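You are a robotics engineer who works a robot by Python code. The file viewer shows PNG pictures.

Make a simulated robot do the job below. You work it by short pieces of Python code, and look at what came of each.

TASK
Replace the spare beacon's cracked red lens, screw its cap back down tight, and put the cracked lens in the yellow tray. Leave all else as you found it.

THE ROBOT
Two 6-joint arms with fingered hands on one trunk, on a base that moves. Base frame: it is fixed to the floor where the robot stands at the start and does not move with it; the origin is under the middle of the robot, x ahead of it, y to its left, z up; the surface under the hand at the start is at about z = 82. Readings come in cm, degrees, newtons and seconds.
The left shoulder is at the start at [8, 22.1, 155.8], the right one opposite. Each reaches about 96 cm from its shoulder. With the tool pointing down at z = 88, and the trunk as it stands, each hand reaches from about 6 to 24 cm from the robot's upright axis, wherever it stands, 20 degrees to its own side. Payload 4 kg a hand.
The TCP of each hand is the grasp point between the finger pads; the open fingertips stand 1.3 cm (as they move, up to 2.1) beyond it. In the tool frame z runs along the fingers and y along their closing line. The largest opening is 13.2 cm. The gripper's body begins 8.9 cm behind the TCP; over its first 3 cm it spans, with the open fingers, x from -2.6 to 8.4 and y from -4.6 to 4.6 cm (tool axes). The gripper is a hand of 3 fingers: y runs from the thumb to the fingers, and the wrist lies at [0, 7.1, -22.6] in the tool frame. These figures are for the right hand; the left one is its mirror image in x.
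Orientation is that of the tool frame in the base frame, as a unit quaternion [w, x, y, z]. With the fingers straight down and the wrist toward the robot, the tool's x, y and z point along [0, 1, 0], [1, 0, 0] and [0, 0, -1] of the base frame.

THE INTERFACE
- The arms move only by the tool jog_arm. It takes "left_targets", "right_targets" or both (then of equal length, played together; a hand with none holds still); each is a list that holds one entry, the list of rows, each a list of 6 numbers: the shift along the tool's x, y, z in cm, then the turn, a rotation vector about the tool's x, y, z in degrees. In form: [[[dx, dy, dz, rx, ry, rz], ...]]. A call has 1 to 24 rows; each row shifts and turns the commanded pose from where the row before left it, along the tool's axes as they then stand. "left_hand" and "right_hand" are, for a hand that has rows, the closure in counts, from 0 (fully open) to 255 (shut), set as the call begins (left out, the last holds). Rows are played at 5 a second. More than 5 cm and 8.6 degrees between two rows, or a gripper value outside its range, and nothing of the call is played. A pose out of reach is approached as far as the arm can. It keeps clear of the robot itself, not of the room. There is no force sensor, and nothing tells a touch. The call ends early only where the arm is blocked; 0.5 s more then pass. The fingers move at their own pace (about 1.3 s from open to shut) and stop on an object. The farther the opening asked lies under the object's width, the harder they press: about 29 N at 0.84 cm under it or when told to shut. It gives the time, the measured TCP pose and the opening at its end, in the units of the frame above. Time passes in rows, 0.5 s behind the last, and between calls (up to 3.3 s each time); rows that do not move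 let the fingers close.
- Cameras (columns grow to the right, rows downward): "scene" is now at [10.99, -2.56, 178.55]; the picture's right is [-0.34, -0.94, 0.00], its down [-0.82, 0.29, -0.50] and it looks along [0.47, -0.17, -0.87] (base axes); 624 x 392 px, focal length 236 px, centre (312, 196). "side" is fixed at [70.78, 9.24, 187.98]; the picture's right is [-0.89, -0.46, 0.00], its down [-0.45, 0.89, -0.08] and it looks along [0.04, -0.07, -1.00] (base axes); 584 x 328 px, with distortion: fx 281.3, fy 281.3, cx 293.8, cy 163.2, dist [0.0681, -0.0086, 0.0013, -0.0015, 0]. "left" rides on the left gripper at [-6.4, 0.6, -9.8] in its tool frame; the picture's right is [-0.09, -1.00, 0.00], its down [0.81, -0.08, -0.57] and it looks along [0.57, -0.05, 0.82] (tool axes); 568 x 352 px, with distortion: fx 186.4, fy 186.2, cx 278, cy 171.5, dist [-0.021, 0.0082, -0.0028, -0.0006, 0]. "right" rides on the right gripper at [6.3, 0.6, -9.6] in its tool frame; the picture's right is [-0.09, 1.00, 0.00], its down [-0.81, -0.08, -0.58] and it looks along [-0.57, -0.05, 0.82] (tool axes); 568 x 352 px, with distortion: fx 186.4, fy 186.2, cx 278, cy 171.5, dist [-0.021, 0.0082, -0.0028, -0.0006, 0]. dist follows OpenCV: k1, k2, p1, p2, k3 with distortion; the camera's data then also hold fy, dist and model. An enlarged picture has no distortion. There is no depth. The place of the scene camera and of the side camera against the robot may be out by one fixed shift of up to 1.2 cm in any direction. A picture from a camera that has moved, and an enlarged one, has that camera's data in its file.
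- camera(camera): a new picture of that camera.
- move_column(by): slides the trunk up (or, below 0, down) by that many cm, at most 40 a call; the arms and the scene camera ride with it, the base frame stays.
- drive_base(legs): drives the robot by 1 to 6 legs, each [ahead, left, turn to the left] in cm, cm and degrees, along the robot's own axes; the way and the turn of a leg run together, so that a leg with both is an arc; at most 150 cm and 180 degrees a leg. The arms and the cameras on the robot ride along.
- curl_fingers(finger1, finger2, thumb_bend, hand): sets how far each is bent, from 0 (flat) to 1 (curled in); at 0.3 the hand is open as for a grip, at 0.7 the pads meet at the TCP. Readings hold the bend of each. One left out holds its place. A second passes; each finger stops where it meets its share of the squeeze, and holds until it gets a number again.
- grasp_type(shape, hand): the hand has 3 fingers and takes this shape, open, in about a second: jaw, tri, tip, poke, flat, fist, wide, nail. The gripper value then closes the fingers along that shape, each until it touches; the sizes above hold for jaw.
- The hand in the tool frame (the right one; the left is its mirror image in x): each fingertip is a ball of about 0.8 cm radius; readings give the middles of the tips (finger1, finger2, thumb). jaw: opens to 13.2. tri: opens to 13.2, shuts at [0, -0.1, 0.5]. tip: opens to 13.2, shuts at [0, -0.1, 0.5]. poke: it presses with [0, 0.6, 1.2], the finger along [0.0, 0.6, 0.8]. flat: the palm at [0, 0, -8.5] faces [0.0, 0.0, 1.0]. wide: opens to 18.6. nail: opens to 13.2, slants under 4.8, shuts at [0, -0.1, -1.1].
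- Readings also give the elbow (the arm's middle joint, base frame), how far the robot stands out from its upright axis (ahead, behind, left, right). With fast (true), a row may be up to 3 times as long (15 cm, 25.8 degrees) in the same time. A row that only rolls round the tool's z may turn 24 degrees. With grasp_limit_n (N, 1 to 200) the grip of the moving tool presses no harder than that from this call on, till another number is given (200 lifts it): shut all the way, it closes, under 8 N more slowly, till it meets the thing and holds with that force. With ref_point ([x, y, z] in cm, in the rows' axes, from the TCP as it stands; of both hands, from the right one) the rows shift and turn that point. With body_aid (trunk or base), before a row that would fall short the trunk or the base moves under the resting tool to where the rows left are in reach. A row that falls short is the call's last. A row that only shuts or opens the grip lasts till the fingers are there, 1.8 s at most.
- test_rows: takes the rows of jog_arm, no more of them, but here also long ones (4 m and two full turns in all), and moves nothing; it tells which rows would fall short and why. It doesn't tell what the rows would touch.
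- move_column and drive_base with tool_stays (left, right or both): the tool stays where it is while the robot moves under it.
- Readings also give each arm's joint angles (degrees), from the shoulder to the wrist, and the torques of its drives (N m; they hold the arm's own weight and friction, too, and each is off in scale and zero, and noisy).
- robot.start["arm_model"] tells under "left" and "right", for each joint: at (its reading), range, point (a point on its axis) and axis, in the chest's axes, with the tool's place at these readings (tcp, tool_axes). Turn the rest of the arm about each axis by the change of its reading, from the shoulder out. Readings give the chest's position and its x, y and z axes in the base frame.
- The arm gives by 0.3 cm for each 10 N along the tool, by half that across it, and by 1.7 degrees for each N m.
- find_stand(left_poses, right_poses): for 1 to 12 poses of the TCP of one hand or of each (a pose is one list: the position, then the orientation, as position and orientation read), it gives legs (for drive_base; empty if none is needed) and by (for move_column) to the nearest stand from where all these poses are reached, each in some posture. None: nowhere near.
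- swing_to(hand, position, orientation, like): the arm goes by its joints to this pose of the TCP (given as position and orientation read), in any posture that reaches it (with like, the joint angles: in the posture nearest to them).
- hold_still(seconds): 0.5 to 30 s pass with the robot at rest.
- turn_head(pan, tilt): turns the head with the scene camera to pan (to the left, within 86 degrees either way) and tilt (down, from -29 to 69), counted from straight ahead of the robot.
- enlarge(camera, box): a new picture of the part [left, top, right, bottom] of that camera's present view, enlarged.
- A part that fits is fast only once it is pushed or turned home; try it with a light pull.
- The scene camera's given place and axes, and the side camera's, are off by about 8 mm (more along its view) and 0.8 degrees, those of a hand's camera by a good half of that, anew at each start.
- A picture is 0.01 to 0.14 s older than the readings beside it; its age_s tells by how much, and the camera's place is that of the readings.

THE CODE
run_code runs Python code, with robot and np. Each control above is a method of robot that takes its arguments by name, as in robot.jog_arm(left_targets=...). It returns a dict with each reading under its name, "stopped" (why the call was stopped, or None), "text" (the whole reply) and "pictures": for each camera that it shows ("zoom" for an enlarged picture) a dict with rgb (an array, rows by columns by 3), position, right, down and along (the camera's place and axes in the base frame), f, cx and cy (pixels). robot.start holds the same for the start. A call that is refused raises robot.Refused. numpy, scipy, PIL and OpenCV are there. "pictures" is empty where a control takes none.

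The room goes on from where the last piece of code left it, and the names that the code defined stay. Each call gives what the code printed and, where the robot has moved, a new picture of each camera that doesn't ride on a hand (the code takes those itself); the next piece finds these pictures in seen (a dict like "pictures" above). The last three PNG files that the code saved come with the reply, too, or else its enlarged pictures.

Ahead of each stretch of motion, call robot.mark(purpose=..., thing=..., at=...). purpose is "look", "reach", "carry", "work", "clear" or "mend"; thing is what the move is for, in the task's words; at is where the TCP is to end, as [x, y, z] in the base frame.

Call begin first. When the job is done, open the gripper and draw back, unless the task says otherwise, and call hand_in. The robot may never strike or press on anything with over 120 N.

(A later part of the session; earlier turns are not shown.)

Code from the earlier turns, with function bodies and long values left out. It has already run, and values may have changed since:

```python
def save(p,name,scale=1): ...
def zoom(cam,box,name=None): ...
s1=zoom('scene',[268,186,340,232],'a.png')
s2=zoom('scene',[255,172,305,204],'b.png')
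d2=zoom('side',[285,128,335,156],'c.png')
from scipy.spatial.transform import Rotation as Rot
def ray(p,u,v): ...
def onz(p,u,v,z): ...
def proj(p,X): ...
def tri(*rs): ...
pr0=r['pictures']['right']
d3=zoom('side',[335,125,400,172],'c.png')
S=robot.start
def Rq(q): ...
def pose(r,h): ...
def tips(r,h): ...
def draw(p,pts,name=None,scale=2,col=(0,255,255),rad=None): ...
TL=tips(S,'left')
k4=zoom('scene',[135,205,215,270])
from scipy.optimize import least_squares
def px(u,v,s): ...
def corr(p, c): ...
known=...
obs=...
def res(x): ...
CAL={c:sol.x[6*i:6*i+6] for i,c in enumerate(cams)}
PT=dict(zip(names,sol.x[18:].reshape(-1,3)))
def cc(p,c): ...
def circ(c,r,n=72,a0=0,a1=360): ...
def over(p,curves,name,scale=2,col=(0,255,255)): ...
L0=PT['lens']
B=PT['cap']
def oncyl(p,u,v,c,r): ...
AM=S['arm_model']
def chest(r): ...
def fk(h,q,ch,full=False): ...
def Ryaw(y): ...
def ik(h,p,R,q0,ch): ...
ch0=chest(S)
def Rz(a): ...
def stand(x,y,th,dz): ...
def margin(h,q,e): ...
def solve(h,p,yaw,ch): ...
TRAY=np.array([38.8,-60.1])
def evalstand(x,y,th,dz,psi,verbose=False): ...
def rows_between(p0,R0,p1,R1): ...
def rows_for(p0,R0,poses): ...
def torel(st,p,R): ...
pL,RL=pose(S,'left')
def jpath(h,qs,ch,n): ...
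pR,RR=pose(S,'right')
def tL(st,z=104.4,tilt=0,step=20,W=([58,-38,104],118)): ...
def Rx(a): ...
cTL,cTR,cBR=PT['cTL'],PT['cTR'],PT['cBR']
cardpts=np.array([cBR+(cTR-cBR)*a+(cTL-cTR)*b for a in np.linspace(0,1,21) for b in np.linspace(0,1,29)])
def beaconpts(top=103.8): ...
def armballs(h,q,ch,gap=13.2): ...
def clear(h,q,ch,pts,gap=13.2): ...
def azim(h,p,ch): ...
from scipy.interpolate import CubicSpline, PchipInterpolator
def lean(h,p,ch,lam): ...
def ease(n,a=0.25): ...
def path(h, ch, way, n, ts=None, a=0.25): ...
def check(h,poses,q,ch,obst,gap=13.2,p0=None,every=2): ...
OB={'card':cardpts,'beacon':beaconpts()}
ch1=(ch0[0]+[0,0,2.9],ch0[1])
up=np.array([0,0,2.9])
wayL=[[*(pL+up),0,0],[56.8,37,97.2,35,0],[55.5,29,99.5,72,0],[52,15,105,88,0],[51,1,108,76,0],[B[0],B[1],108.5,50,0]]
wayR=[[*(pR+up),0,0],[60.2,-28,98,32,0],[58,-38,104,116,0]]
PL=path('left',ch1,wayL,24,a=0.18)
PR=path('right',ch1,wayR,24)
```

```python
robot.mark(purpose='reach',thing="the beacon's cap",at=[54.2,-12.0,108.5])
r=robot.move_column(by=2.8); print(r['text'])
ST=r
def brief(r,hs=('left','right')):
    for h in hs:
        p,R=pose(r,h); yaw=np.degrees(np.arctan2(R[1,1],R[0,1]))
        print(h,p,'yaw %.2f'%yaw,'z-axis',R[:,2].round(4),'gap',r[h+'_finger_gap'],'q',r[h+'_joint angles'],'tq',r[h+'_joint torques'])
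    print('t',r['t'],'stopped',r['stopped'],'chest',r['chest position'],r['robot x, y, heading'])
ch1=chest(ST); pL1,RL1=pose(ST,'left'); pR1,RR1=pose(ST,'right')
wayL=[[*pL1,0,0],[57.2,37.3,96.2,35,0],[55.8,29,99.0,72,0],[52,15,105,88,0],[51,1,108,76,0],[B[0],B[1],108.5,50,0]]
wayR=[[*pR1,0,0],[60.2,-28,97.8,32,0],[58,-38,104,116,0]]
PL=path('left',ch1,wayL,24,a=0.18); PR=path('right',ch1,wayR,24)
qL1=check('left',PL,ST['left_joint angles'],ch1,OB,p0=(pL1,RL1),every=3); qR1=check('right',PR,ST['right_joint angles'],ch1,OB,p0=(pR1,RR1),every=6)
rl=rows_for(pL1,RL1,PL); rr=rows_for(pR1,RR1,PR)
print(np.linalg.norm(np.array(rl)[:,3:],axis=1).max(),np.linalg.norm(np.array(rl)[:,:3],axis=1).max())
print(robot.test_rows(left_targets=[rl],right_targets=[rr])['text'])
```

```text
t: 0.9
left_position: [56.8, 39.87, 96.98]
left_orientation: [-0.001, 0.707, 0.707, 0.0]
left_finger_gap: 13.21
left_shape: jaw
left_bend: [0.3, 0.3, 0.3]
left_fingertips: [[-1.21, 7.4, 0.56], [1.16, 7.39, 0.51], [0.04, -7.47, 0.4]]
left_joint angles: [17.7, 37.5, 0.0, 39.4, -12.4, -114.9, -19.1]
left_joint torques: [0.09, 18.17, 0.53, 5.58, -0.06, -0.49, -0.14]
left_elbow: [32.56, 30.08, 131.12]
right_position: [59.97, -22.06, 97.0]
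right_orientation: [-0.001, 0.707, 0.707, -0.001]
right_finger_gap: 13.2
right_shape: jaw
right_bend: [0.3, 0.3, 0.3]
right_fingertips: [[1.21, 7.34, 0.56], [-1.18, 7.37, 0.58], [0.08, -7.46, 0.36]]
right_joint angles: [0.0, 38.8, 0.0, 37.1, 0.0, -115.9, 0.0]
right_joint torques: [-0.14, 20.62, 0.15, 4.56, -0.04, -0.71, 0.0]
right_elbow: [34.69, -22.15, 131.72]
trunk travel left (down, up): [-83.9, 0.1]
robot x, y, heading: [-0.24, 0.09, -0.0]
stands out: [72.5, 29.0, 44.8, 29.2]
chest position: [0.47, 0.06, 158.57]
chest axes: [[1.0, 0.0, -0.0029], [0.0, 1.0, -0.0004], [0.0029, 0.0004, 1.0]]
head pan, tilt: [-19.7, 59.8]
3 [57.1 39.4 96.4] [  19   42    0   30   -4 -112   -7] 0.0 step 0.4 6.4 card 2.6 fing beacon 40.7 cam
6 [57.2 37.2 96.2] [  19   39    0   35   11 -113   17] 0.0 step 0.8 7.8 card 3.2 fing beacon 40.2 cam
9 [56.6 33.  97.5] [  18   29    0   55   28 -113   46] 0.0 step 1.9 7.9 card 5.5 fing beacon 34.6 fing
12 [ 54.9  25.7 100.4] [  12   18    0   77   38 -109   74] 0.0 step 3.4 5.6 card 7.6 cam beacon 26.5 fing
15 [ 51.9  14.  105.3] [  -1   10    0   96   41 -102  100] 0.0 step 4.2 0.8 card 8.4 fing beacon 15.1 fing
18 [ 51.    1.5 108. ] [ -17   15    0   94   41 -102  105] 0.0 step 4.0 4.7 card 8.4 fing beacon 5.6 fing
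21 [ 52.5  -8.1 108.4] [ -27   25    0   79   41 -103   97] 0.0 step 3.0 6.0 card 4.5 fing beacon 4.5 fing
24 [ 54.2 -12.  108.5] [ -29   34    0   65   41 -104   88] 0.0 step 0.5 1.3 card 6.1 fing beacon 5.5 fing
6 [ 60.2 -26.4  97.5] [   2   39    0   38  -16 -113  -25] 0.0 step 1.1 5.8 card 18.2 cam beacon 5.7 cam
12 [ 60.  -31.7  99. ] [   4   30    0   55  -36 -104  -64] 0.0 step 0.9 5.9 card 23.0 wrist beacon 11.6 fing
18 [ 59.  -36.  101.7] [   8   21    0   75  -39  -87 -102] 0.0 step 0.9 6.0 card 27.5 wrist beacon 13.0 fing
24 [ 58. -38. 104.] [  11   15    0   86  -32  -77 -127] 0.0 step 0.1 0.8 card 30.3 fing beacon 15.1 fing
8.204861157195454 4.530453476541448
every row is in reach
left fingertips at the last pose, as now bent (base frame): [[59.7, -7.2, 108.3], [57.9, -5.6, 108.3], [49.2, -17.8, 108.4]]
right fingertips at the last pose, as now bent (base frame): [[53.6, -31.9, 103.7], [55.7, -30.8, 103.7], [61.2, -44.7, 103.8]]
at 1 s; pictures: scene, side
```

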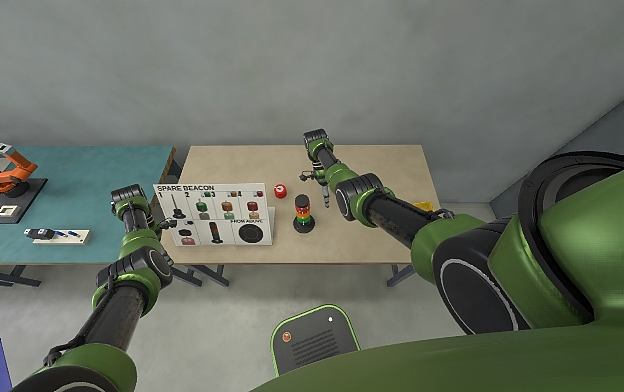

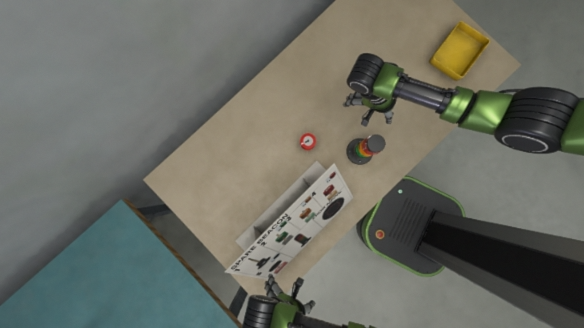

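```python
CMD={}
LOG=[]
def go(left=None,right=None,**kw):
    a={}
    for h,P in (('left',left),('right',right)):
        if P is not None: a[h+'_targets']=[rows_for(*CMD[h],P)]
    r=robot.jog_arm(**a,**kw)
    for h,P in (('left',left),('right',right)):
        if P is not None:
            CMD[h]=(np.array(P[-1][0],float),P[-1][1]); p,R=pose(r,h)
            print(h,'err',(p-CMD[h][0]).round(2),np.degrees(Rot.from_matrix(R@CMD[h][1].T).as_rotvec()).round(2))
    global ST; ST=r; LOG.append(r)
    brief(r,[h for h,P in (('left',left),('right',right)) if P is not None])
    return r
CMD['left']=(pL1,RL1); CMD['right']=(pR1,RR1)
r=go(PL,PR,left_hand=85,right_hand=85)
print(r['text']); print(r['pictures'].keys())
pl1=robot.camera(camera='left')['pictures']['left']; save(pl1,'a.png',2)
pr1=robot.camera(camera='right')['pictures']['right']; save(pr1,'b.png',2)
ST1=r
```

```text
left err [-0.03 -0.06  0.41] [0.   0.   0.01]
right err [-0.15  0.04  0.09] [ 0.11  0.03 -0.23]
left [ 54.13 -12.11 108.91] yaw 50.01 z-axis [ 0.  0. -1.] gap 8.71 q [-29.7, 32.8, 0.0, 67.6, 40.6, -104.4, 88.6] tq [0.73, 17.2, 0.21, 6.68, 0.39, 0.06, -0.1]
right [ 57.85 -37.96 104.09] yaw 115.77 z-axis [-0.     0.002 -1.   ] gap 8.86 q [11.5, 14.7, 0.0, 87.8, -31.6, -77.6, -127.2] tq [-0.5, 13.71, -0.77, 6.01, -0.55, 0.07, 0.1]
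t 7.0 stopped None chest [0.37, -0.21, 158.62] [-0.24, 0.09, -0.0]
t: 7.0
left_position: [54.13, -12.11, 108.91]
left_orientation: [0.0, 0.342, 0.94, 0.0]
left_finger_gap: 8.71
left_shape: jaw
left_bend: [0.44, 0.44, 0.44]
left_fingertips: [[-1.23, 5.13, 0.53], [1.15, 5.04, 0.43], [0.0, -5.29, 0.39]]
left_joint angles: [-29.7, 32.8, 0.0, 67.6, 40.6, -104.4, 88.6]
left_joint torques: [0.73, 17.2, 0.21, 6.68, 0.39, 0.06, -0.1]
left_elbow: [28.04, 10.4, 128.98]
right_position: [57.85, -37.96, 104.09]
right_orientation: [0.0, -0.223, 0.975, 0.001]
right_finger_gap: 8.86
right_shape: jaw
right_bend: [0.43, 0.43, 0.43]
right_fingertips: [[1.15, 5.15, 0.46], [-1.26, 5.19, 0.45], [0.0, -5.32, 0.4]]
right_joint angles: [11.5, 14.7, 0.0, 87.8, -31.6, -77.6, -127.2]
right_joint torques: [-0.5, 13.71, -0.77, 6.01, -0.55, 0.07, 0.1]
right_elbow: [20.77, -24.74, 123.22]
left joints allow a turn about the tool's z of: [20.0, -80.0]
right joints allow a turn about the tool's z of: [70.0, -40.0]
trunk travel left (down, up): [-83.9, 0.1]
robot x, y, heading: [-0.24, 0.09, -0.0]
stands out: [65.1, 29.0, 31.7, 45.4]
chest position: [0.37, -0.21, 158.62]
chest axes: [[1.0, 0.0, -0.0028], [0.0, 1.0, 0.001], [0.0028, -0.001, 1.0]]
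head pan, tilt: [-19.7, 59.8]
dict_keys([])
at 7 s; pictures: scene, side, a.png, b.png
```

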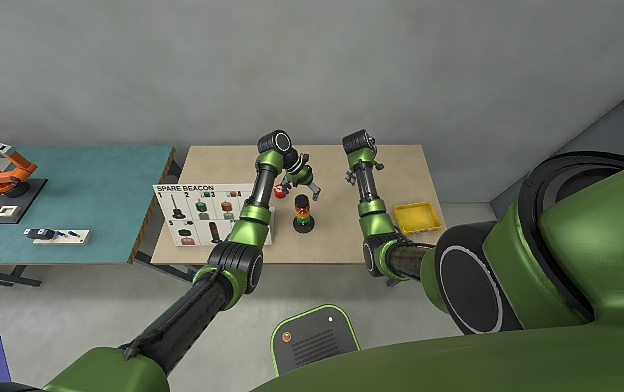

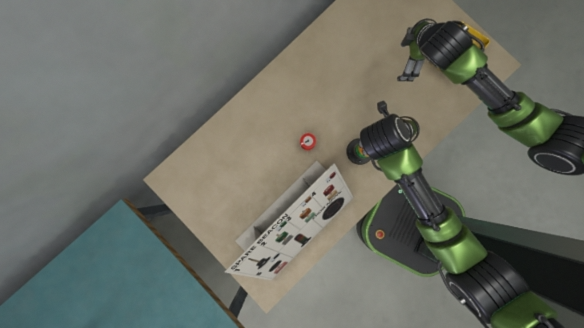

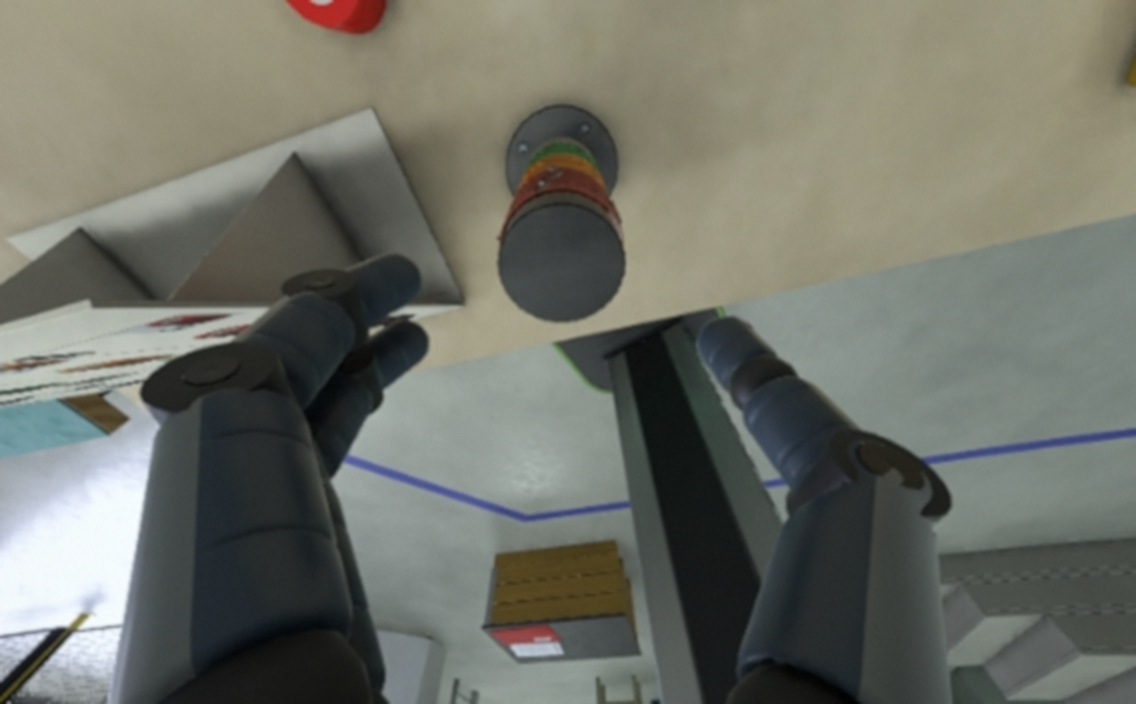

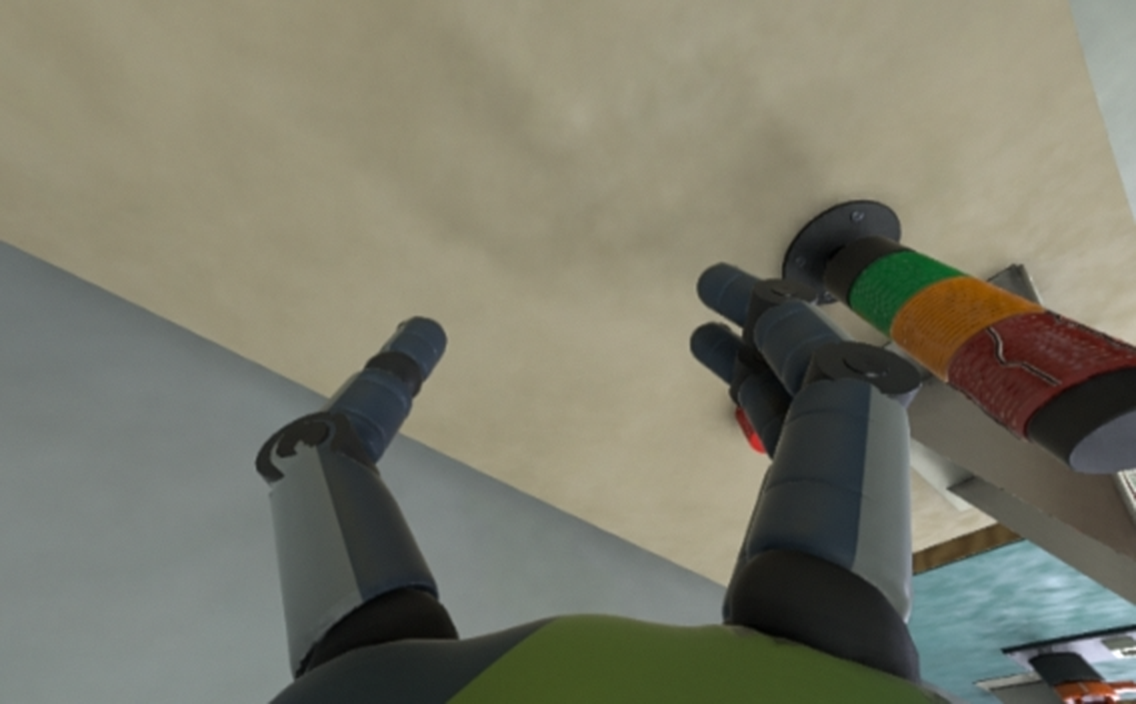

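```python
la=zoom('left',[170,40,390,190]); ra=zoom('right',[370,90,568,245]); sa=zoom('scene',[270,170,345,240])
TL1=tips(ST1,'left'); TR1=tips(ST1,'right')
def beaconcurves(B,capH=1.7):
    return [circ(B,2.66),circ(B-[0,0,capH],2.66),circ(B-[0,0,capH+4.5],2.81),circ(B-[0,0,capH+9],2.81),circ([B[0],B[1],82.5],5.2)]
def ballcurve(p,X,r=0.8,n=40):
    d=X-p['position']; L=np.linalg.norm(d); d=d/L; a=np.cross(d,[0.3,0.5,0.8]);a/=np.linalg.norm(a);b=np.cross(d,a)
    t=np.linspace(0,2*np.pi,n); rr=r*np.sqrt(1-(r/L)**2)
    return X-d*r*r/L+rr*(np.outer(np.cos(t),a)+np.outer(np.sin(t),b))
over(la,beaconcurves(B)+[ballcurve(la,X) for X in TL1],'a.png')
over(ra,beaconcurves(B)+[ballcurve(ra,X) for X in TR1],'b.png')
SA=cc(sa,'scene'); over(SA,beaconcurves(B)+[ballcurve(SA,X) for X in TL1],'c.png')
```

```text
at 7 s; pictures: a.png, b.png, c.png
```

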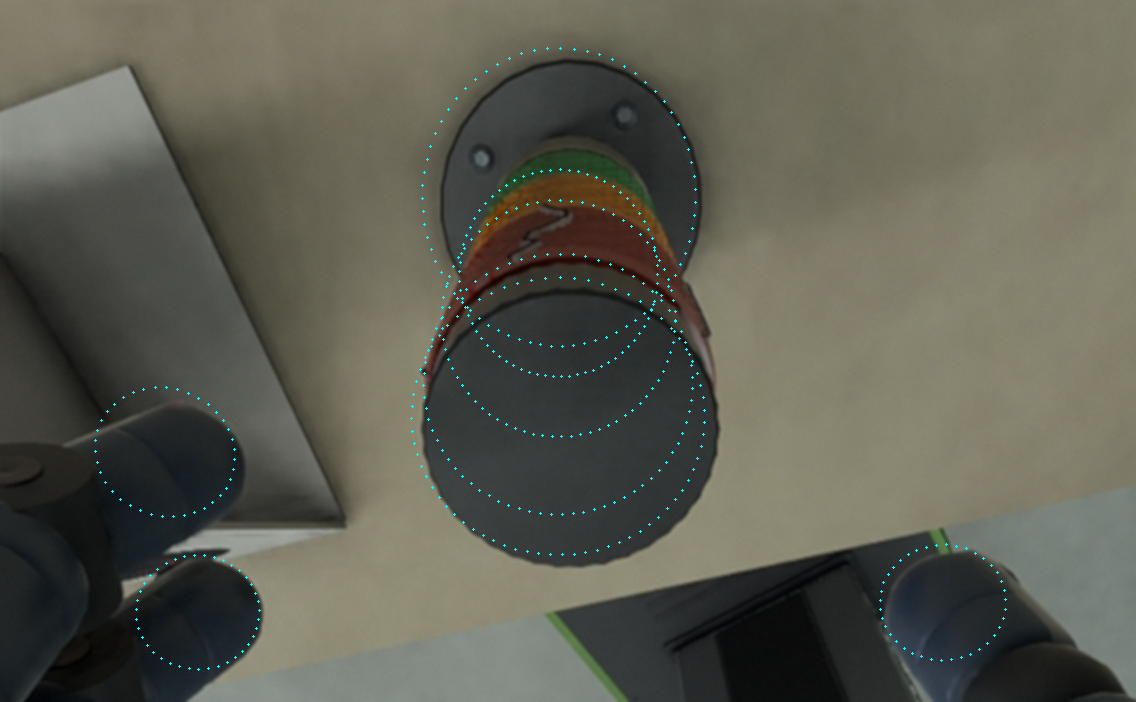

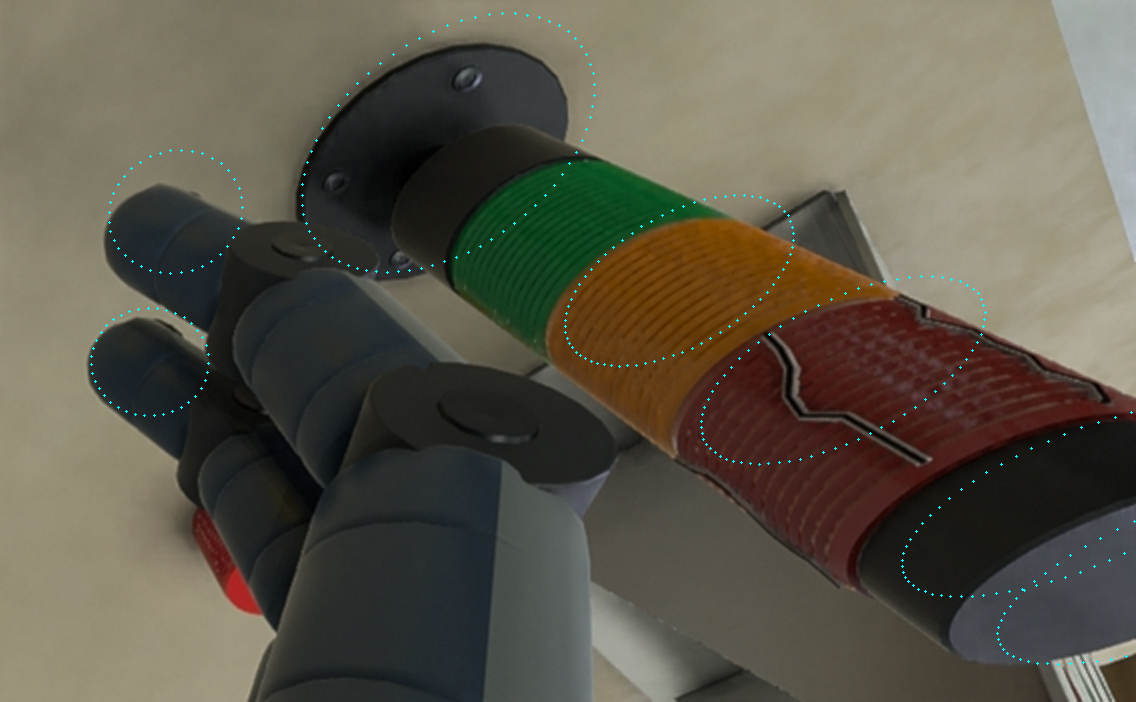

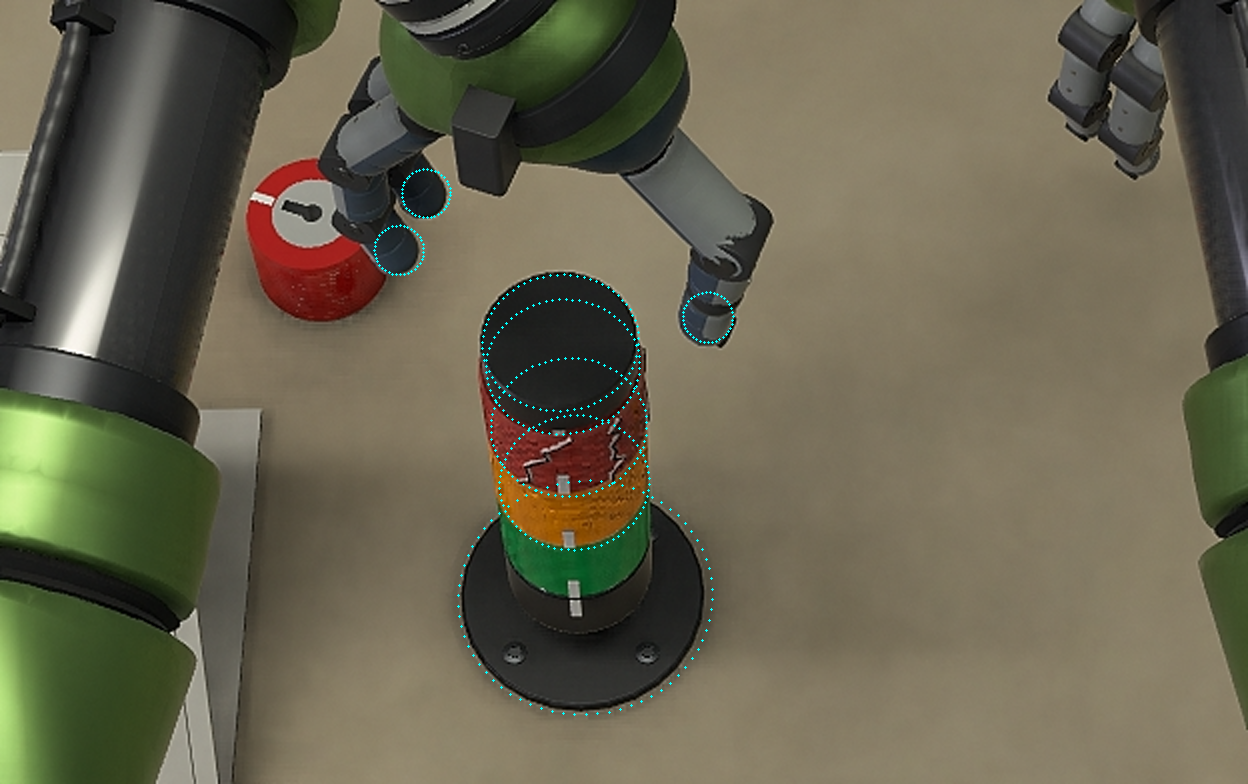

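```python
from scipy.ndimage import map_coordinates, gaussian_filter
class BA:
    def __init__(s): s.P={}; s.prior={}; s.obs=[]
    def add(s,n,v,sig=None,mu=None):
        s.P[n]=np.atleast_1d(np.array(v,float)).copy()
        if sig is not None: s.prior[n]=(s.P[n].copy() if mu is None else np.atleast_1d(np.array(mu,float)),np.atleast_1d(np.array(sig,float)))
    def cam(s,v,P=None):
        P=P or s.P; p,c,rest=v; q=corr(p,P['cam_'+c])
        if rest is not None:
            n=P[rest]; o=RESTO[rest]; Rn=Rot.from_rotvec(np.radians(n[3:])).as_matrix()
            q['position']=o+n[:3]+Rn@(q['position']-o)
            for k in ('right','down','along'): q[k]=Rn@q[k]
        return q
    def resid(s,P,split=False):
        r=[(P[n]-m)/sg for n,(m,sg) in s.prior.items()]; out=[]; cache={}
        for kind,v,f,uv,sig,tag in s.obs:
            key=(id(v[0]),v[1],v[2])
            if key not in cache: cache[key]=s.cam(v,P)
            q=cache[key]
            if kind=='pt':
                X=f(P); d=np.linalg.norm(X-q['position']); e=(proj(q,X)[0]-uv)*d/q['f']; w=e/sig
            else:
                C=f(P,q); U=proj(q,C); d=np.linalg.norm(C.mean(0)-q['position'])
                k=np.argmin(((uv[:,None]-U[None,1:-1])**2).sum(2),1)+1; t=U[k+1]-U[k-1]; t/=np.linalg.norm(t,axis=1)[:,None]
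                e=((uv-U[k])[:,0]*t[:,1]-(uv-U[k])[:,1]*t[:,0])*d/q['f']; w=e/sig*np.sqrt(min(1,6/len(e)))
            r.append(w); out.append((tag,e))
        return out if split else np.concatenate(r)
    def solve(s,free=None,show=True):
        ns=[n for n in s.P if free is None or n in free]; sz=np.cumsum([0]+[len(s.P[n]) for n in ns])
        def un(x):
            P=dict(s.P); P.update({n:x[sz[i]:sz[i+1]] for i,n in enumerate(ns)}); return P
        so=least_squares(lambda x:s.resid(un(x)),np.concatenate([s.P[n] for n in ns]),loss='soft_l1',f_scale=2,max_nfev=25,x_scale='jac',diff_step=None)
        s.P=un(so.x); cov=np.linalg.pinv(so.jac.T@so.jac); sd=np.sqrt(np.diag(cov)); s.sd={n:sd[sz[i]:sz[i+1]] for i,n in enumerate(ns)}
        if show: print('cost',so.cost)
RESTO={}
ba=BA()
for c in ('scene','side'): ba.add('cam_'+c,CAL[c],[.9,.9,1.1,.7,.7,.7],np.zeros(6))
for c in ('left','right'): ba.add('cam_'+c,np.zeros(6),[.4,.4,.5,.45,.45,.45])
def rest(n,o,sp=0.13,sr=0.12): RESTO[n]=np.array(o,float); ba.add(n,np.zeros(6),[sp]*3+[sr]*3); return n
rest('L0',S['left_position']);rest('R0',S['right_position']);rest('L1',ST1['left_position']);rest('R1',ST1['right_position']);rest('H1',sa['position'],0.1,0.07)
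def tipf(r,h,i,rs):
    X=tips(r,h)[i]
    return lambda P: RESTO[rs]+P[rs][:3]+Rot.from_rotvec(np.radians(P[rs][3:])).apply(X-RESTO[rs])
def pt(v,f,uv,sig,tag): ba.obs.append(('pt',v,f,np.array(uv,float),sig,tag))
for (c,p,uv,X),(h,i) in zip(known,[('right',0),('right',1),('right',2),('left',0),('left',1),('left',2),('right',0),('right',2),('left',0),('left',2)]):
    if c=='scene' and h=='left' and i==0: i=1 if np.allclose(X,TL[1]) else 0
    pt((p,c,None),tipf(S,h,i,h[0].upper()+'0'),uv,0.13,c+' tip0 '+h+str(i))
ba.obs=[o for o in ba.obs if o[5]!='scene tip0 left1']
pt((k4,'scene',None),tipf(S,'left',0,'L0'),px(520,268,2),0.3,'scene tipL?'); ba.obs.pop()
ba.add('B',B[:2]); ba.add('zc',103.7); ba.add('capH',1.7); ba.add('rc',2.66); ba.add('lh',4.5); ba.add('rl',2.81); ba.add('zp',82.4,0.4); ba.add('rp',4.95); ba.add('scr',[3.83,24.7,82.58])
def screw(k): return lambda P: np.r_[P['B']+P['scr'][0]*np.array([np.cos(np.radians(P['scr'][1]+90*k)),np.sin(np.radians(P['scr'][1]+90*k))]),P['scr'][2]]
for n in ('cTL','cTR','cBR','foot','lens'):
    ba.add(n,PT[n])
    for c,p,uv in obs[n]: pt((p,c,None),(lambda n:lambda P:P[n])(n),uv,0.07 if n=='lens' else 0.12,c+' '+n)
V={'s1':(s1,'scene',None),'d3':(d3,'side',None),'pr0':(pr0,'right','R0'),'la':(la,'left','L1'),'ra':(ra,'right','R1'),'sa':(sa,'scene','H1'),'pl1':(pl1,'left','L1'),'s2':(s2,'scene',None),'d2':(d2,'side',None)}
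for v,k,uv in [('s1',1,(258,339)),('s1',2,(362,340)),('d3',1,(240,254)),('d3',0,(169,181)),('d3',3,(241,112)),('pr0',3,px(472,108,2)),('la',0,px(482,158,2)),('la',3,px(624,115,2)),('ra',2,px(467,78,2)),('ra',3,px(335,182,2)),('ra',0,px(400,259,2)),('sa',1,px(514,654,2)),('sa',2,px(647,654,2))]:
    pt(V[v],screw(k),uv,0.08,v+' scr%d'%k)
pt(V['la'],lambda P:P['foot'],px(129,66,2),0.12,'la foot'); pt(V['sa'],lambda P:P['foot'],px(262,409,2),0.12,'sa foot'); pt(V['sa'],lambda P:P['lens'],px(312,212,2),0.08,'sa lens')
for i,uv in enumerate([(180,467),(204,614),(944,605)]): pt(V['la'],tipf(ST1,'left',i,'L1'),px(*uv,2),0.08,'la tip%d'%i)
for i,uv in enumerate([(162,240),(142,367)]): pt(V['ra'],tipf(ST1,'right',i,'R1'),px(*uv,2),0.1,'ra tip%d'%i)
pt((pr1,'right','R1'),tipf(ST1,'right',2,'R1'),px(421,340,2),0.1,'pr1 thumb')
for i,uv in ((0,(424,191)),(1,(397,249)),(2,(708,319))): pt(V['sa'],tipf(ST1,'left',i,'L1'),px(*uv,2),0.1,'sa tip%d'%i)
def ring(zf,rn): return lambda P,q: circ([P['B'][0],P['B'][1],zf(P)],P[rn][0],361)
capT=ring(lambda P:P['zc'][0],'rc'); capB=ring(lambda P:P['zc'][0]-P['capH'][0],'rc')
def lensB(k): return ring(lambda P:P['zc'][0]-P['capH'][0]-k*P['lh'][0],'rl')
plate=ring(lambda P:P['zp'][0],'rp')
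def edge(v,f,pts,sig,tag,s=2): ba.obs.append(('edge',v,f,np.array([px(u,w,s) for u,w in pts],float) if s else np.array(pts),sig,tag))
edge(V['la'],capT,[(570,291),(423,428),(718,428),(570,566)],0.05,'la capT')
edge(V['d3'],capT,[(354,66),(417,128),(293,128),(354,189)],0.05,'d3 capT',1)
edge(V['s1'],capT,[(592,77),(466,185),(710,185),(588,285)],0.06,'s1 capT')
edge(V['ra'],capT,[(950,635),(1000,572),(1070,530),(1130,508),(1010,662)],0.06,'ra capT')
edge(V['ra'],capB,[(860,580),(900,520),(980,462),(1060,425)],0.06,'ra capB')
edge(V['ra'],lensB(1),[(675,435),(700,378),(765,334),(850,300)],0.06,'ra l1')
edge(V['ra'],lensB(2),[(548,335),(575,280),(640,235),(700,218)],0.06,'ra l2')
edge(V['s1'],lensB(1),[(594,423),(520,398),(670,398)],0.08,'s1 l1')
edge(V['s1'],lensB(2),[(602,511),(530,485),(675,487)],0.08,'s1 l2')
edge(V['s1'],capB,[(588,321)],0.08,'s1 capB')
edge(V['la'],plate,[(570,61),(442,195),(701,195)],0.1,'la plate'); edge(V['s1'],plate,[(436,590),(810,590),(622,760)],0.1,'s1 plate'); edge(V['ra'],plate,[(297,195),(380,78),(480,45),(567,100)],0.1,'ra plate')
ba.solve()
def showP(ns=None):
    for n in (ns or ba.P): print(n,ba.P[n],'+-',ba.sd.get(n,np.zeros(0)).round(2))
showP()
for t,e in ba.resid(ba.P,True):
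    if np.abs(e).max()>0.12: print(t,e.round(2))
```

```text
cost 38.48768830796139
cam_scene [-1.047 -0.198 -0.892  0.363 -0.61  -0.223] +- [0.26 0.29 0.28 0.18 0.15 0.15]
cam_side [-0.027  0.332  0.629 -0.466 -0.062  0.337] +- [0.29 0.25 0.24 0.14 0.16 0.15]
cam_left [ 0.01  -0.088 -0.088 -0.041 -0.466 -0.316] +- [0.07 0.06 0.09 0.18 0.25 0.26]
cam_right [-0.403 -0.04  -1.223  0.478 -0.049 -0.084] +- [0.09 0.07 0.1  0.18 0.25 0.22]
L0 [ 0.019 -0.107 -0.016 -0.001 -0.005  0.028] +- [0.12 0.13 0.12 0.12 0.12 0.12]
R0 [-0.074 -0.009  0.037  0.024  0.024  0.002] +- [0.09 0.09 0.12 0.12 0.12 0.12]
L1 [ 0.067  0.04  -0.013  0.055 -0.038  0.008] +- [0.09 0.09 0.1  0.12 0.12 0.12]
R1 [-0.015  0.045 -0.025  0.019  0.017  0.002] +- [0.11 0.12 0.11 0.12 0.12 0.12]
H1 [ 0.017  0.002 -0.006 -0.017 -0.002  0.009] +- [0.08 0.08 0.09 0.05 0.05 0.06]
B [ 54.165 -12.062] +- [0.09 0.08]
zc [103.858] +- [0.1]
capH [1.701] +- [0.03]
rc [2.645] +- [0.02]
lh [4.533] +- [0.04]
rl [2.772] +- [0.04]
zp [82.53] +- [0.16]
rp [4.968] +- [0.03]
scr [ 3.82  25.415 82.779] +- [0.02 0.36 0.15]
cTL [ 76.711  39.275 108.275] +- [0.19 0.19 0.29]
cTR [ 63.175  -0.448 108.48 ] +- [0.14 0.12 0.25]
cBR [48.907  4.388 82.575] +- [0.12 0.12 0.32]
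foot [67.034 -1.83  82.219] +- [0.13 0.11 0.26]
lens [73.055 -6.271 86.601] +- [0.12 0.1  0.22]
side tip0 left2 [-0.26  0.1 ]
ra capT [ 0.01  0.01 -0.02  0.07  0.13]
ra capB [-0.13  0.25  0.05 -0.21]
ra l1 [ 0.   -0.15  0.04 -0.03]
s1 plate [0.06 0.04 0.13]
ra plate [-0.12 -0.11  0.06 -0.12]
at 7 s; pictures: none, as the robot has not moved
```

```python
robot.mark(purpose='reach',thing="the beacon's cap",at=[54.2,-12.1,103.6])
r=robot.drive_base(legs=[[16.9,6.2,15.5]],tool_stays='both'); ST2=ST=r
print(r['text'])
ch2=chest(r); B=np.r_[ba.P['B'],ba.P['zc']]; L0=ba.P['lens'].copy()
print(azim('left',B,ch2),azim('right',B,ch2),azim('right',L0,ch2))
lb=zoom('left',[170,40,390,190]); rb=zoom('right',[370,90,568,245])
def hc(p,c): return corr(p,ba.P['cam_'+c])
def beaconcurves(B=None):
    P=ba.P; return [capT(P,0)[::5],capB(P,0)[::5],lensB(1)(P,0)[::5],lensB(2)(P,0)[::5],plate(P,0)[::5]]+[screw(k)(P)[None] for k in range(4)]
LB=hc(lb,'left'); RB=hc(rb,'right')
over(LB,beaconcurves()+[ballcurve(LB,X) for X in tips(r,'left')],'a.png')
over(RB,beaconcurves()+[ballcurve(RB,X) for X in tips(r,'right')],'b.png')
```

```text
t: 11.4
left_position: [54.13, -12.35, 108.93]
left_orientation: [-0.003, 0.343, 0.939, 0.001]
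left_finger_gap: 8.71
left_shape: jaw
left_bend: [0.44, 0.44, 0.44]
left_fingertips: [[-1.23, 5.13, 0.53], [1.15, 5.04, 0.43], [0.0, -5.29, 0.39]]
left_joint angles: [-58.6, 29.6, 0.0, 72.8, 40.4, -97.5, 100.6]
left_joint torques: [0.75, 17.53, 0.63, 6.4, 0.31, 0.29, -0.12]
left_elbow: [33.85, 16.49, 127.92]
right_position: [57.57, -38.26, 104.07]
right_orientation: [0.001, -0.223, 0.975, -0.001]
right_finger_gap: 8.86
right_shape: jaw
right_bend: [0.43, 0.43, 0.43]
right_fingertips: [[1.15, 5.15, 0.46], [-1.26, 5.19, 0.45], [0.0, -5.32, 0.4]]
right_joint angles: [55.1, -8.0, 0.0, 114.2, -16.4, -69.3, -154.9]
right_joint torques: [-0.3, 6.7, -0.08, 5.1, -0.56, 0.17, 0.16]
right_elbow: [28.45, -9.75, 120.91]
trunk travel left (down, up): [-83.8, 0.2]
robot x, y, heading: [16.18, 8.4, 15.1]
stands out: [43.9, 29.0, 31.7, 63.6]
chest position: [16.25, 8.1, 158.6]
chest axes: [[0.9652, 0.2614, -0.0011], [-0.2614, 0.9652, 0.0018], [0.0016, -0.0015, 1.0]]
head pan, tilt: [-19.7, 59.8]
(np.float64(-49.93214646391156), np.float64(56.653468223074576)) (np.float64(-1.6618925609945654), np.float64(24.931999134551532)) (np.float64(6.59799711265678), np.float64(44.10357814928955))
at 11 s; pictures: scene, side, a.png, b.png
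```

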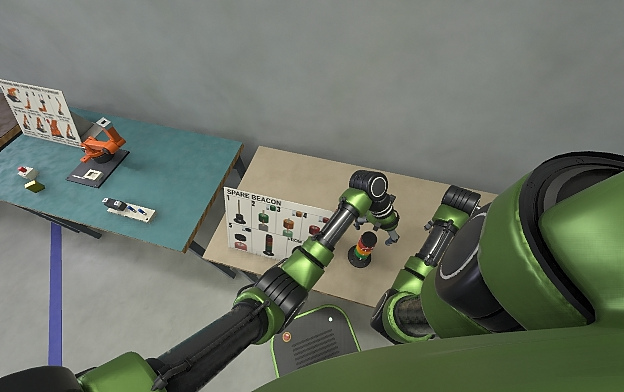

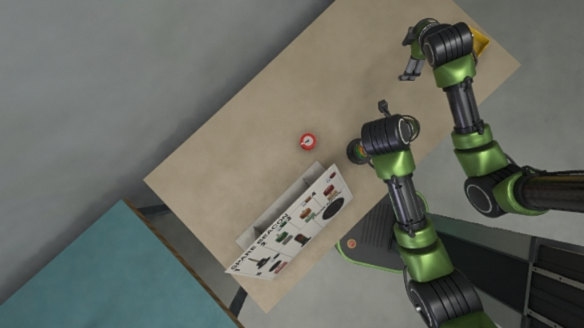

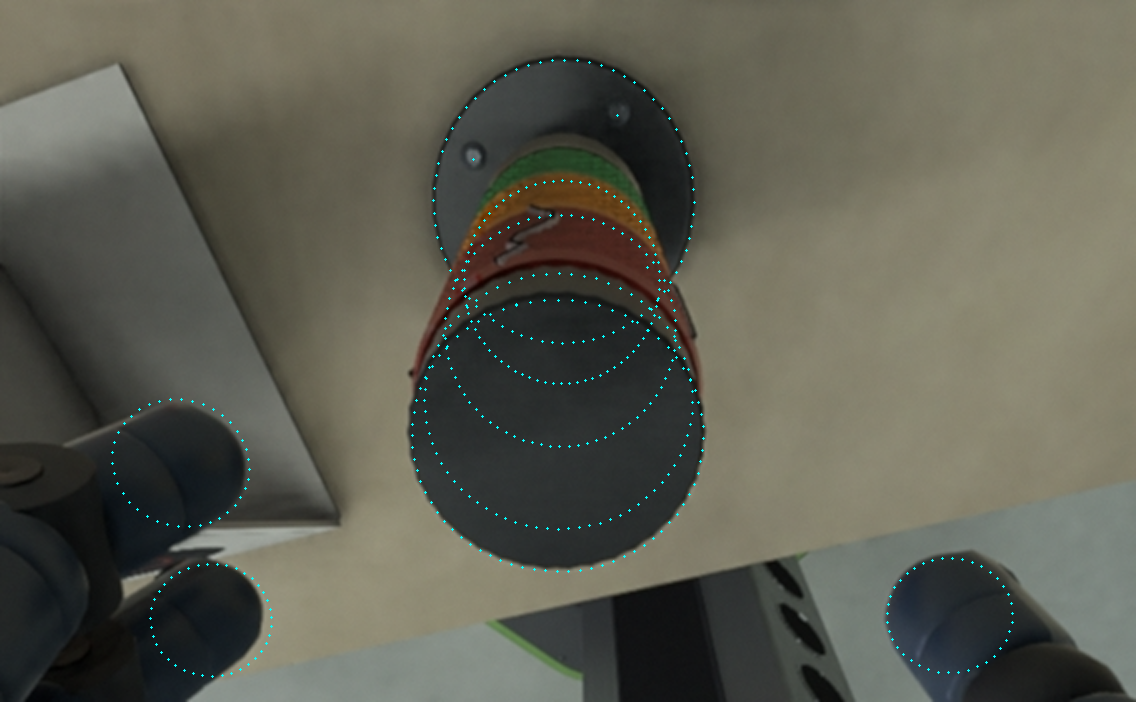

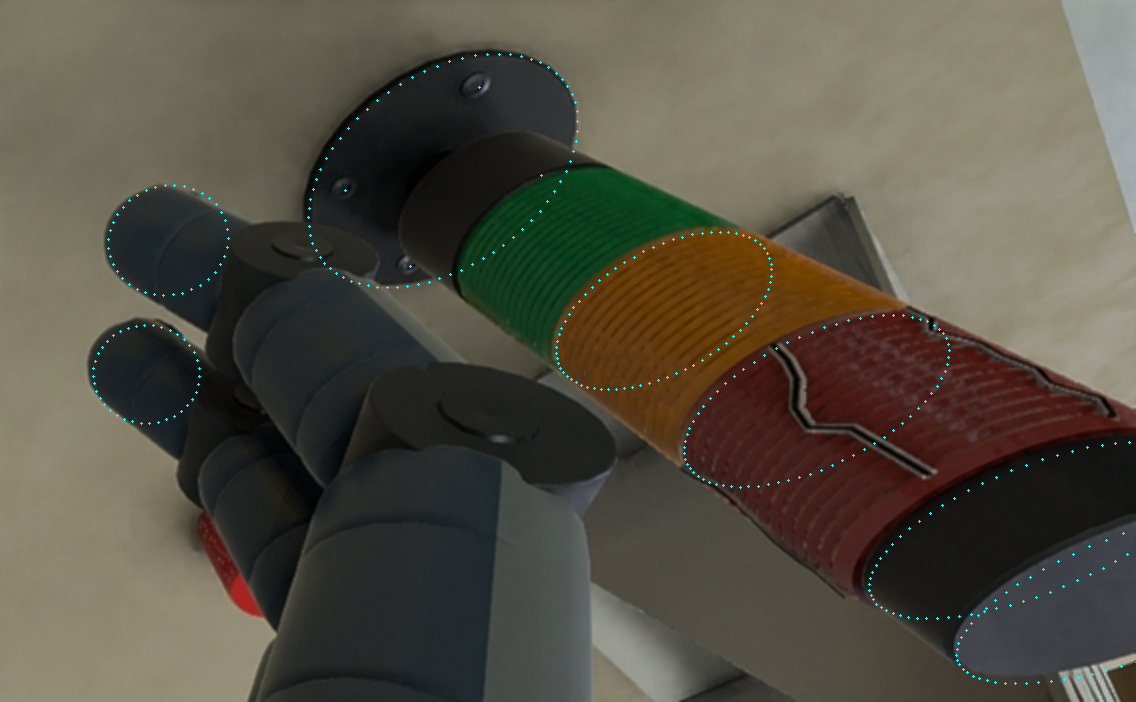

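```python
def findedges(q,C,rng=6,minmag=4,sm=1.0,mask=None,chan=None):
    im=np.asarray(q['rgb'],float)
    if chan is not None: im=(im@np.array(chan,float))[...,None]
    im=np.stack([gaussian_filter(im[...,k],sm) for k in range(im.shape[2])],-1)
    U=proj(q,C); T=np.gradient(U,axis=0); T/=np.linalg.norm(T,axis=1)[:,None]; N=np.stack([T[:,1],-T[:,0]],1)
    s=np.arange(-rng,rng+.01,0.25); out=[]
    for u,n,t in zip(U,N,T):
        if not(rng+3<u[0]<im.shape[1]-rng-3 and rng+3<u[1]<im.shape[0]-rng-3): continue
        if mask is not None and not mask(u): continue
        pr=0
        for k in (-2,0,2):
            P=u+k*t+np.outer(s,n); pr=pr+np.stack([map_coordinates(im[...,c],[P[:,1],P[:,0]],order=1) for c in range(im.shape[2])],1)/3
        g=np.linalg.norm(pr[4:]-pr[:-4],axis=1); i=np.argmax(g)
        if g[i]<minmag or i==0 or i==len(g)-1: continue
        w=np.clip(g-0.7*g[i],0,None)*(np.abs(np.arange(len(g))-i)<8); out.append(u+n*(s[2:-2]@w/w.sum()))
    return np.array(out)
def fitcirc(q,E,z,r=None):
    X=np.array([onz(q,u,v,z) for u,v in E])[:,:2]
    s=least_squares(lambda c:np.linalg.norm(X-c[:2],axis=1)-(c[2] if r is None else r),np.r_[X.mean(0),2.7],loss='soft_l1',f_scale=0.03)
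    return s.x,np.std(s.fun)
E=findedges(LB,circ(B,2.65,90)); print(len(E),fitcirc(LB,E,B[2]))
LA=hc(la,'left'); E=findedges(LA,circ(B,2.65,90)); print(len(E),fitcirc(LA,E,B[2]))
CMD['left']=pose(ST2,'left'); CMD['right']=pose(ST2,'right')
p0=CMD['left'][0]
CAPXY=np.array([54.2,-12.1])
PL=path('left',ch2,[[*p0,50,0],[*CAPXY,104.3,20,0],[*CAPXY,103.6,1,0]],9)
check('left',PL,ST2['left_joint angles'],ch2,OB,gap=8.7,p0=CMD['left'],every=1)
print(robot.test_rows(left_targets=[rows_for(*CMD['left'],PL+[(PL[-1][0],Ryaw(y)) for y in (30,60,90,116)])])['text'])
for y in (1,116,120): print(solve('left',[*CAPXY,103.6],y,ch2))
```

```text
89 (array([ 54.262, -12.102,   2.679]), np.float64(0.010184134067649077))
88 (array([ 54.111, -12.111,   2.684]), np.float64(0.04967918810083283))
1 [ 54.1 -12.3 108.4] [-58  30   0  71  41 -98  98] 0.0 step 0.5 2.1 card 8.5 fing beacon 4.0 fing
2 [ 54.2 -12.2 107.3] [ -58   31    0   68   41 -100   92] 0.0 step 1.2 5.6 card 8.2 fing beacon 3.1 fing
3 [ 54.2 -12.2 106.1] [ -58   32    0   63   40 -101   85] 0.0 step 1.2 6.5 card 8.2 fing beacon 2.3 fing
4 [ 54.2 -12.1 105.1] [ -58   34    0   59   39 -103   78] 0.0 step 0.9 6.6 card 8.3 fing beacon 1.8 fing
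5 [ 54.2 -12.1 104.5] [ -59   36    0   55   38 -106   72] 0.0 step 0.7 6.6 card 8.6 fing beacon 1.4 fing
6 [ 54.2 -12.1 104.1] [ -59   38    0   51   36 -108   65] 0.0 step 0.4 6.7 card 9.0 fing beacon 1.3 fing
7 [ 54.2 -12.1 103.8] [ -59   39    0   47   33 -110   58] 0.0 step 0.3 6.7 card 9.4 fing beacon 1.3 fing
8 [ 54.2 -12.1 103.6] [ -60   41    0   44   31 -111   53] 0.0 step 0.1 5.9 card 9.9 fing beacon 1.4 fing
9 [ 54.2 -12.1 103.6] [ -60   42    0   43   30 -112   50] 0.0 step 0.0 2.3 card 10.1 fing beacon 1.5 fing
every row is in reach
left fingertips at the last pose, as now bent (base frame): [[53.0, -7.0, 103.0], [50.9, -8.0, 103.0], [56.5, -16.8, 103.1]]
(array([ -60.042,   41.615,    0.   ,   43.05 ,   30.019, -111.942,   50.392]), np.float64(3.552713678800501e-14))
(array([-63.219,  18.582,   0.   ,  80.833,  11.811, -60.949, 161.979]), np.float64(9.881634177994064e-15))
(array([-63.771,  18.392,   0.   ,  81.111,   8.565, -60.253, 167.073]), np.float64(4.263256414560601e-14))
at 11 s; pictures: scene, side
```

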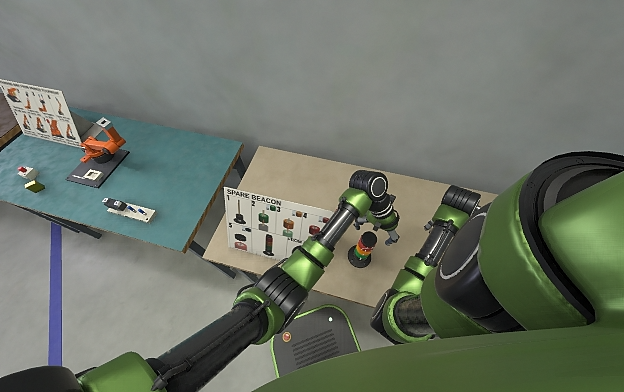

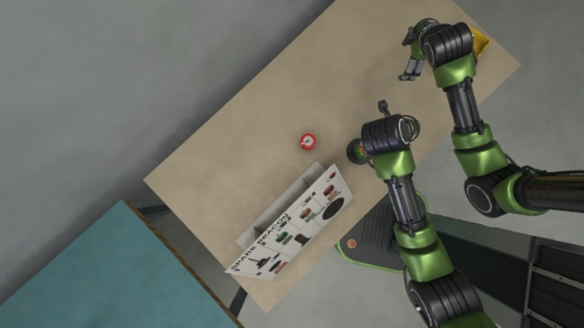

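```python
PL=path('left',ch2,[[*p0,50,0],[*CAPXY,104.3,18,0],[*CAPXY,103.6,-4,0]],10)
r=go(left=PL); ST3=r
print([l for l in r['text'].split('\n') if 'allow' in l])
lc=zoom('left',[170,90,390,240]); LC=hc(lc,'left')
E=findedges(LC,circ(B,2.67,90),rng=10); print(len(E),fitcirc(LC,E,B[2]))
over(LC,beaconcurves()[:2]+[ballcurve(LC,X) for X in tips(r,'left')],'a.png')
u=proj(hc(robot.camera(camera='scene')['pictures']['scene'],'scene'),B)[0]; print(u)
sc_=zoom('scene',[int(u[0])-40,int(u[1])-20,int(u[0])+40,int(u[1])+30]); SCc=hc(sc_,'scene')
over(SCc,beaconcurves()[:2]+[ballcurve(SCc,X) for X in tips(r,'left')],'b.png')
rc=zoom('right',[468,170,568,270]); RC=hc(rc,'right')
over(RC,beaconcurves()[:2]+[ballcurve(RC,X) for X in tips(r,'left')],'c.png')
```

```text
left err [-0.09  0.05 -0.1 ] [-0.16  0.01  0.27]
left [ 54.11 -12.05 103.5 ] yaw -3.73 z-axis [-0.    -0.003 -1.   ] gap 8.71 q [-60.7, 42.1, 0.0, 42.2, 28.1, -113.6, 46.2] tq [0.51, 19.23, 0.58, 5.75, 0.18, -0.34, -0.18]
t 13.8 stopped None chest [16.2, 8.0, 158.63] [16.18, 8.4, 15.1]
["left joints allow a turn about the tool's z of: [10.0, -120.0]"]
80 (array([ 54.003, -12.013,   2.693]), np.float64(0.05213426937479339))
[369.697 238.618]
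at 14 s; pictures: scene, side, a.png, b.png, c.png
```

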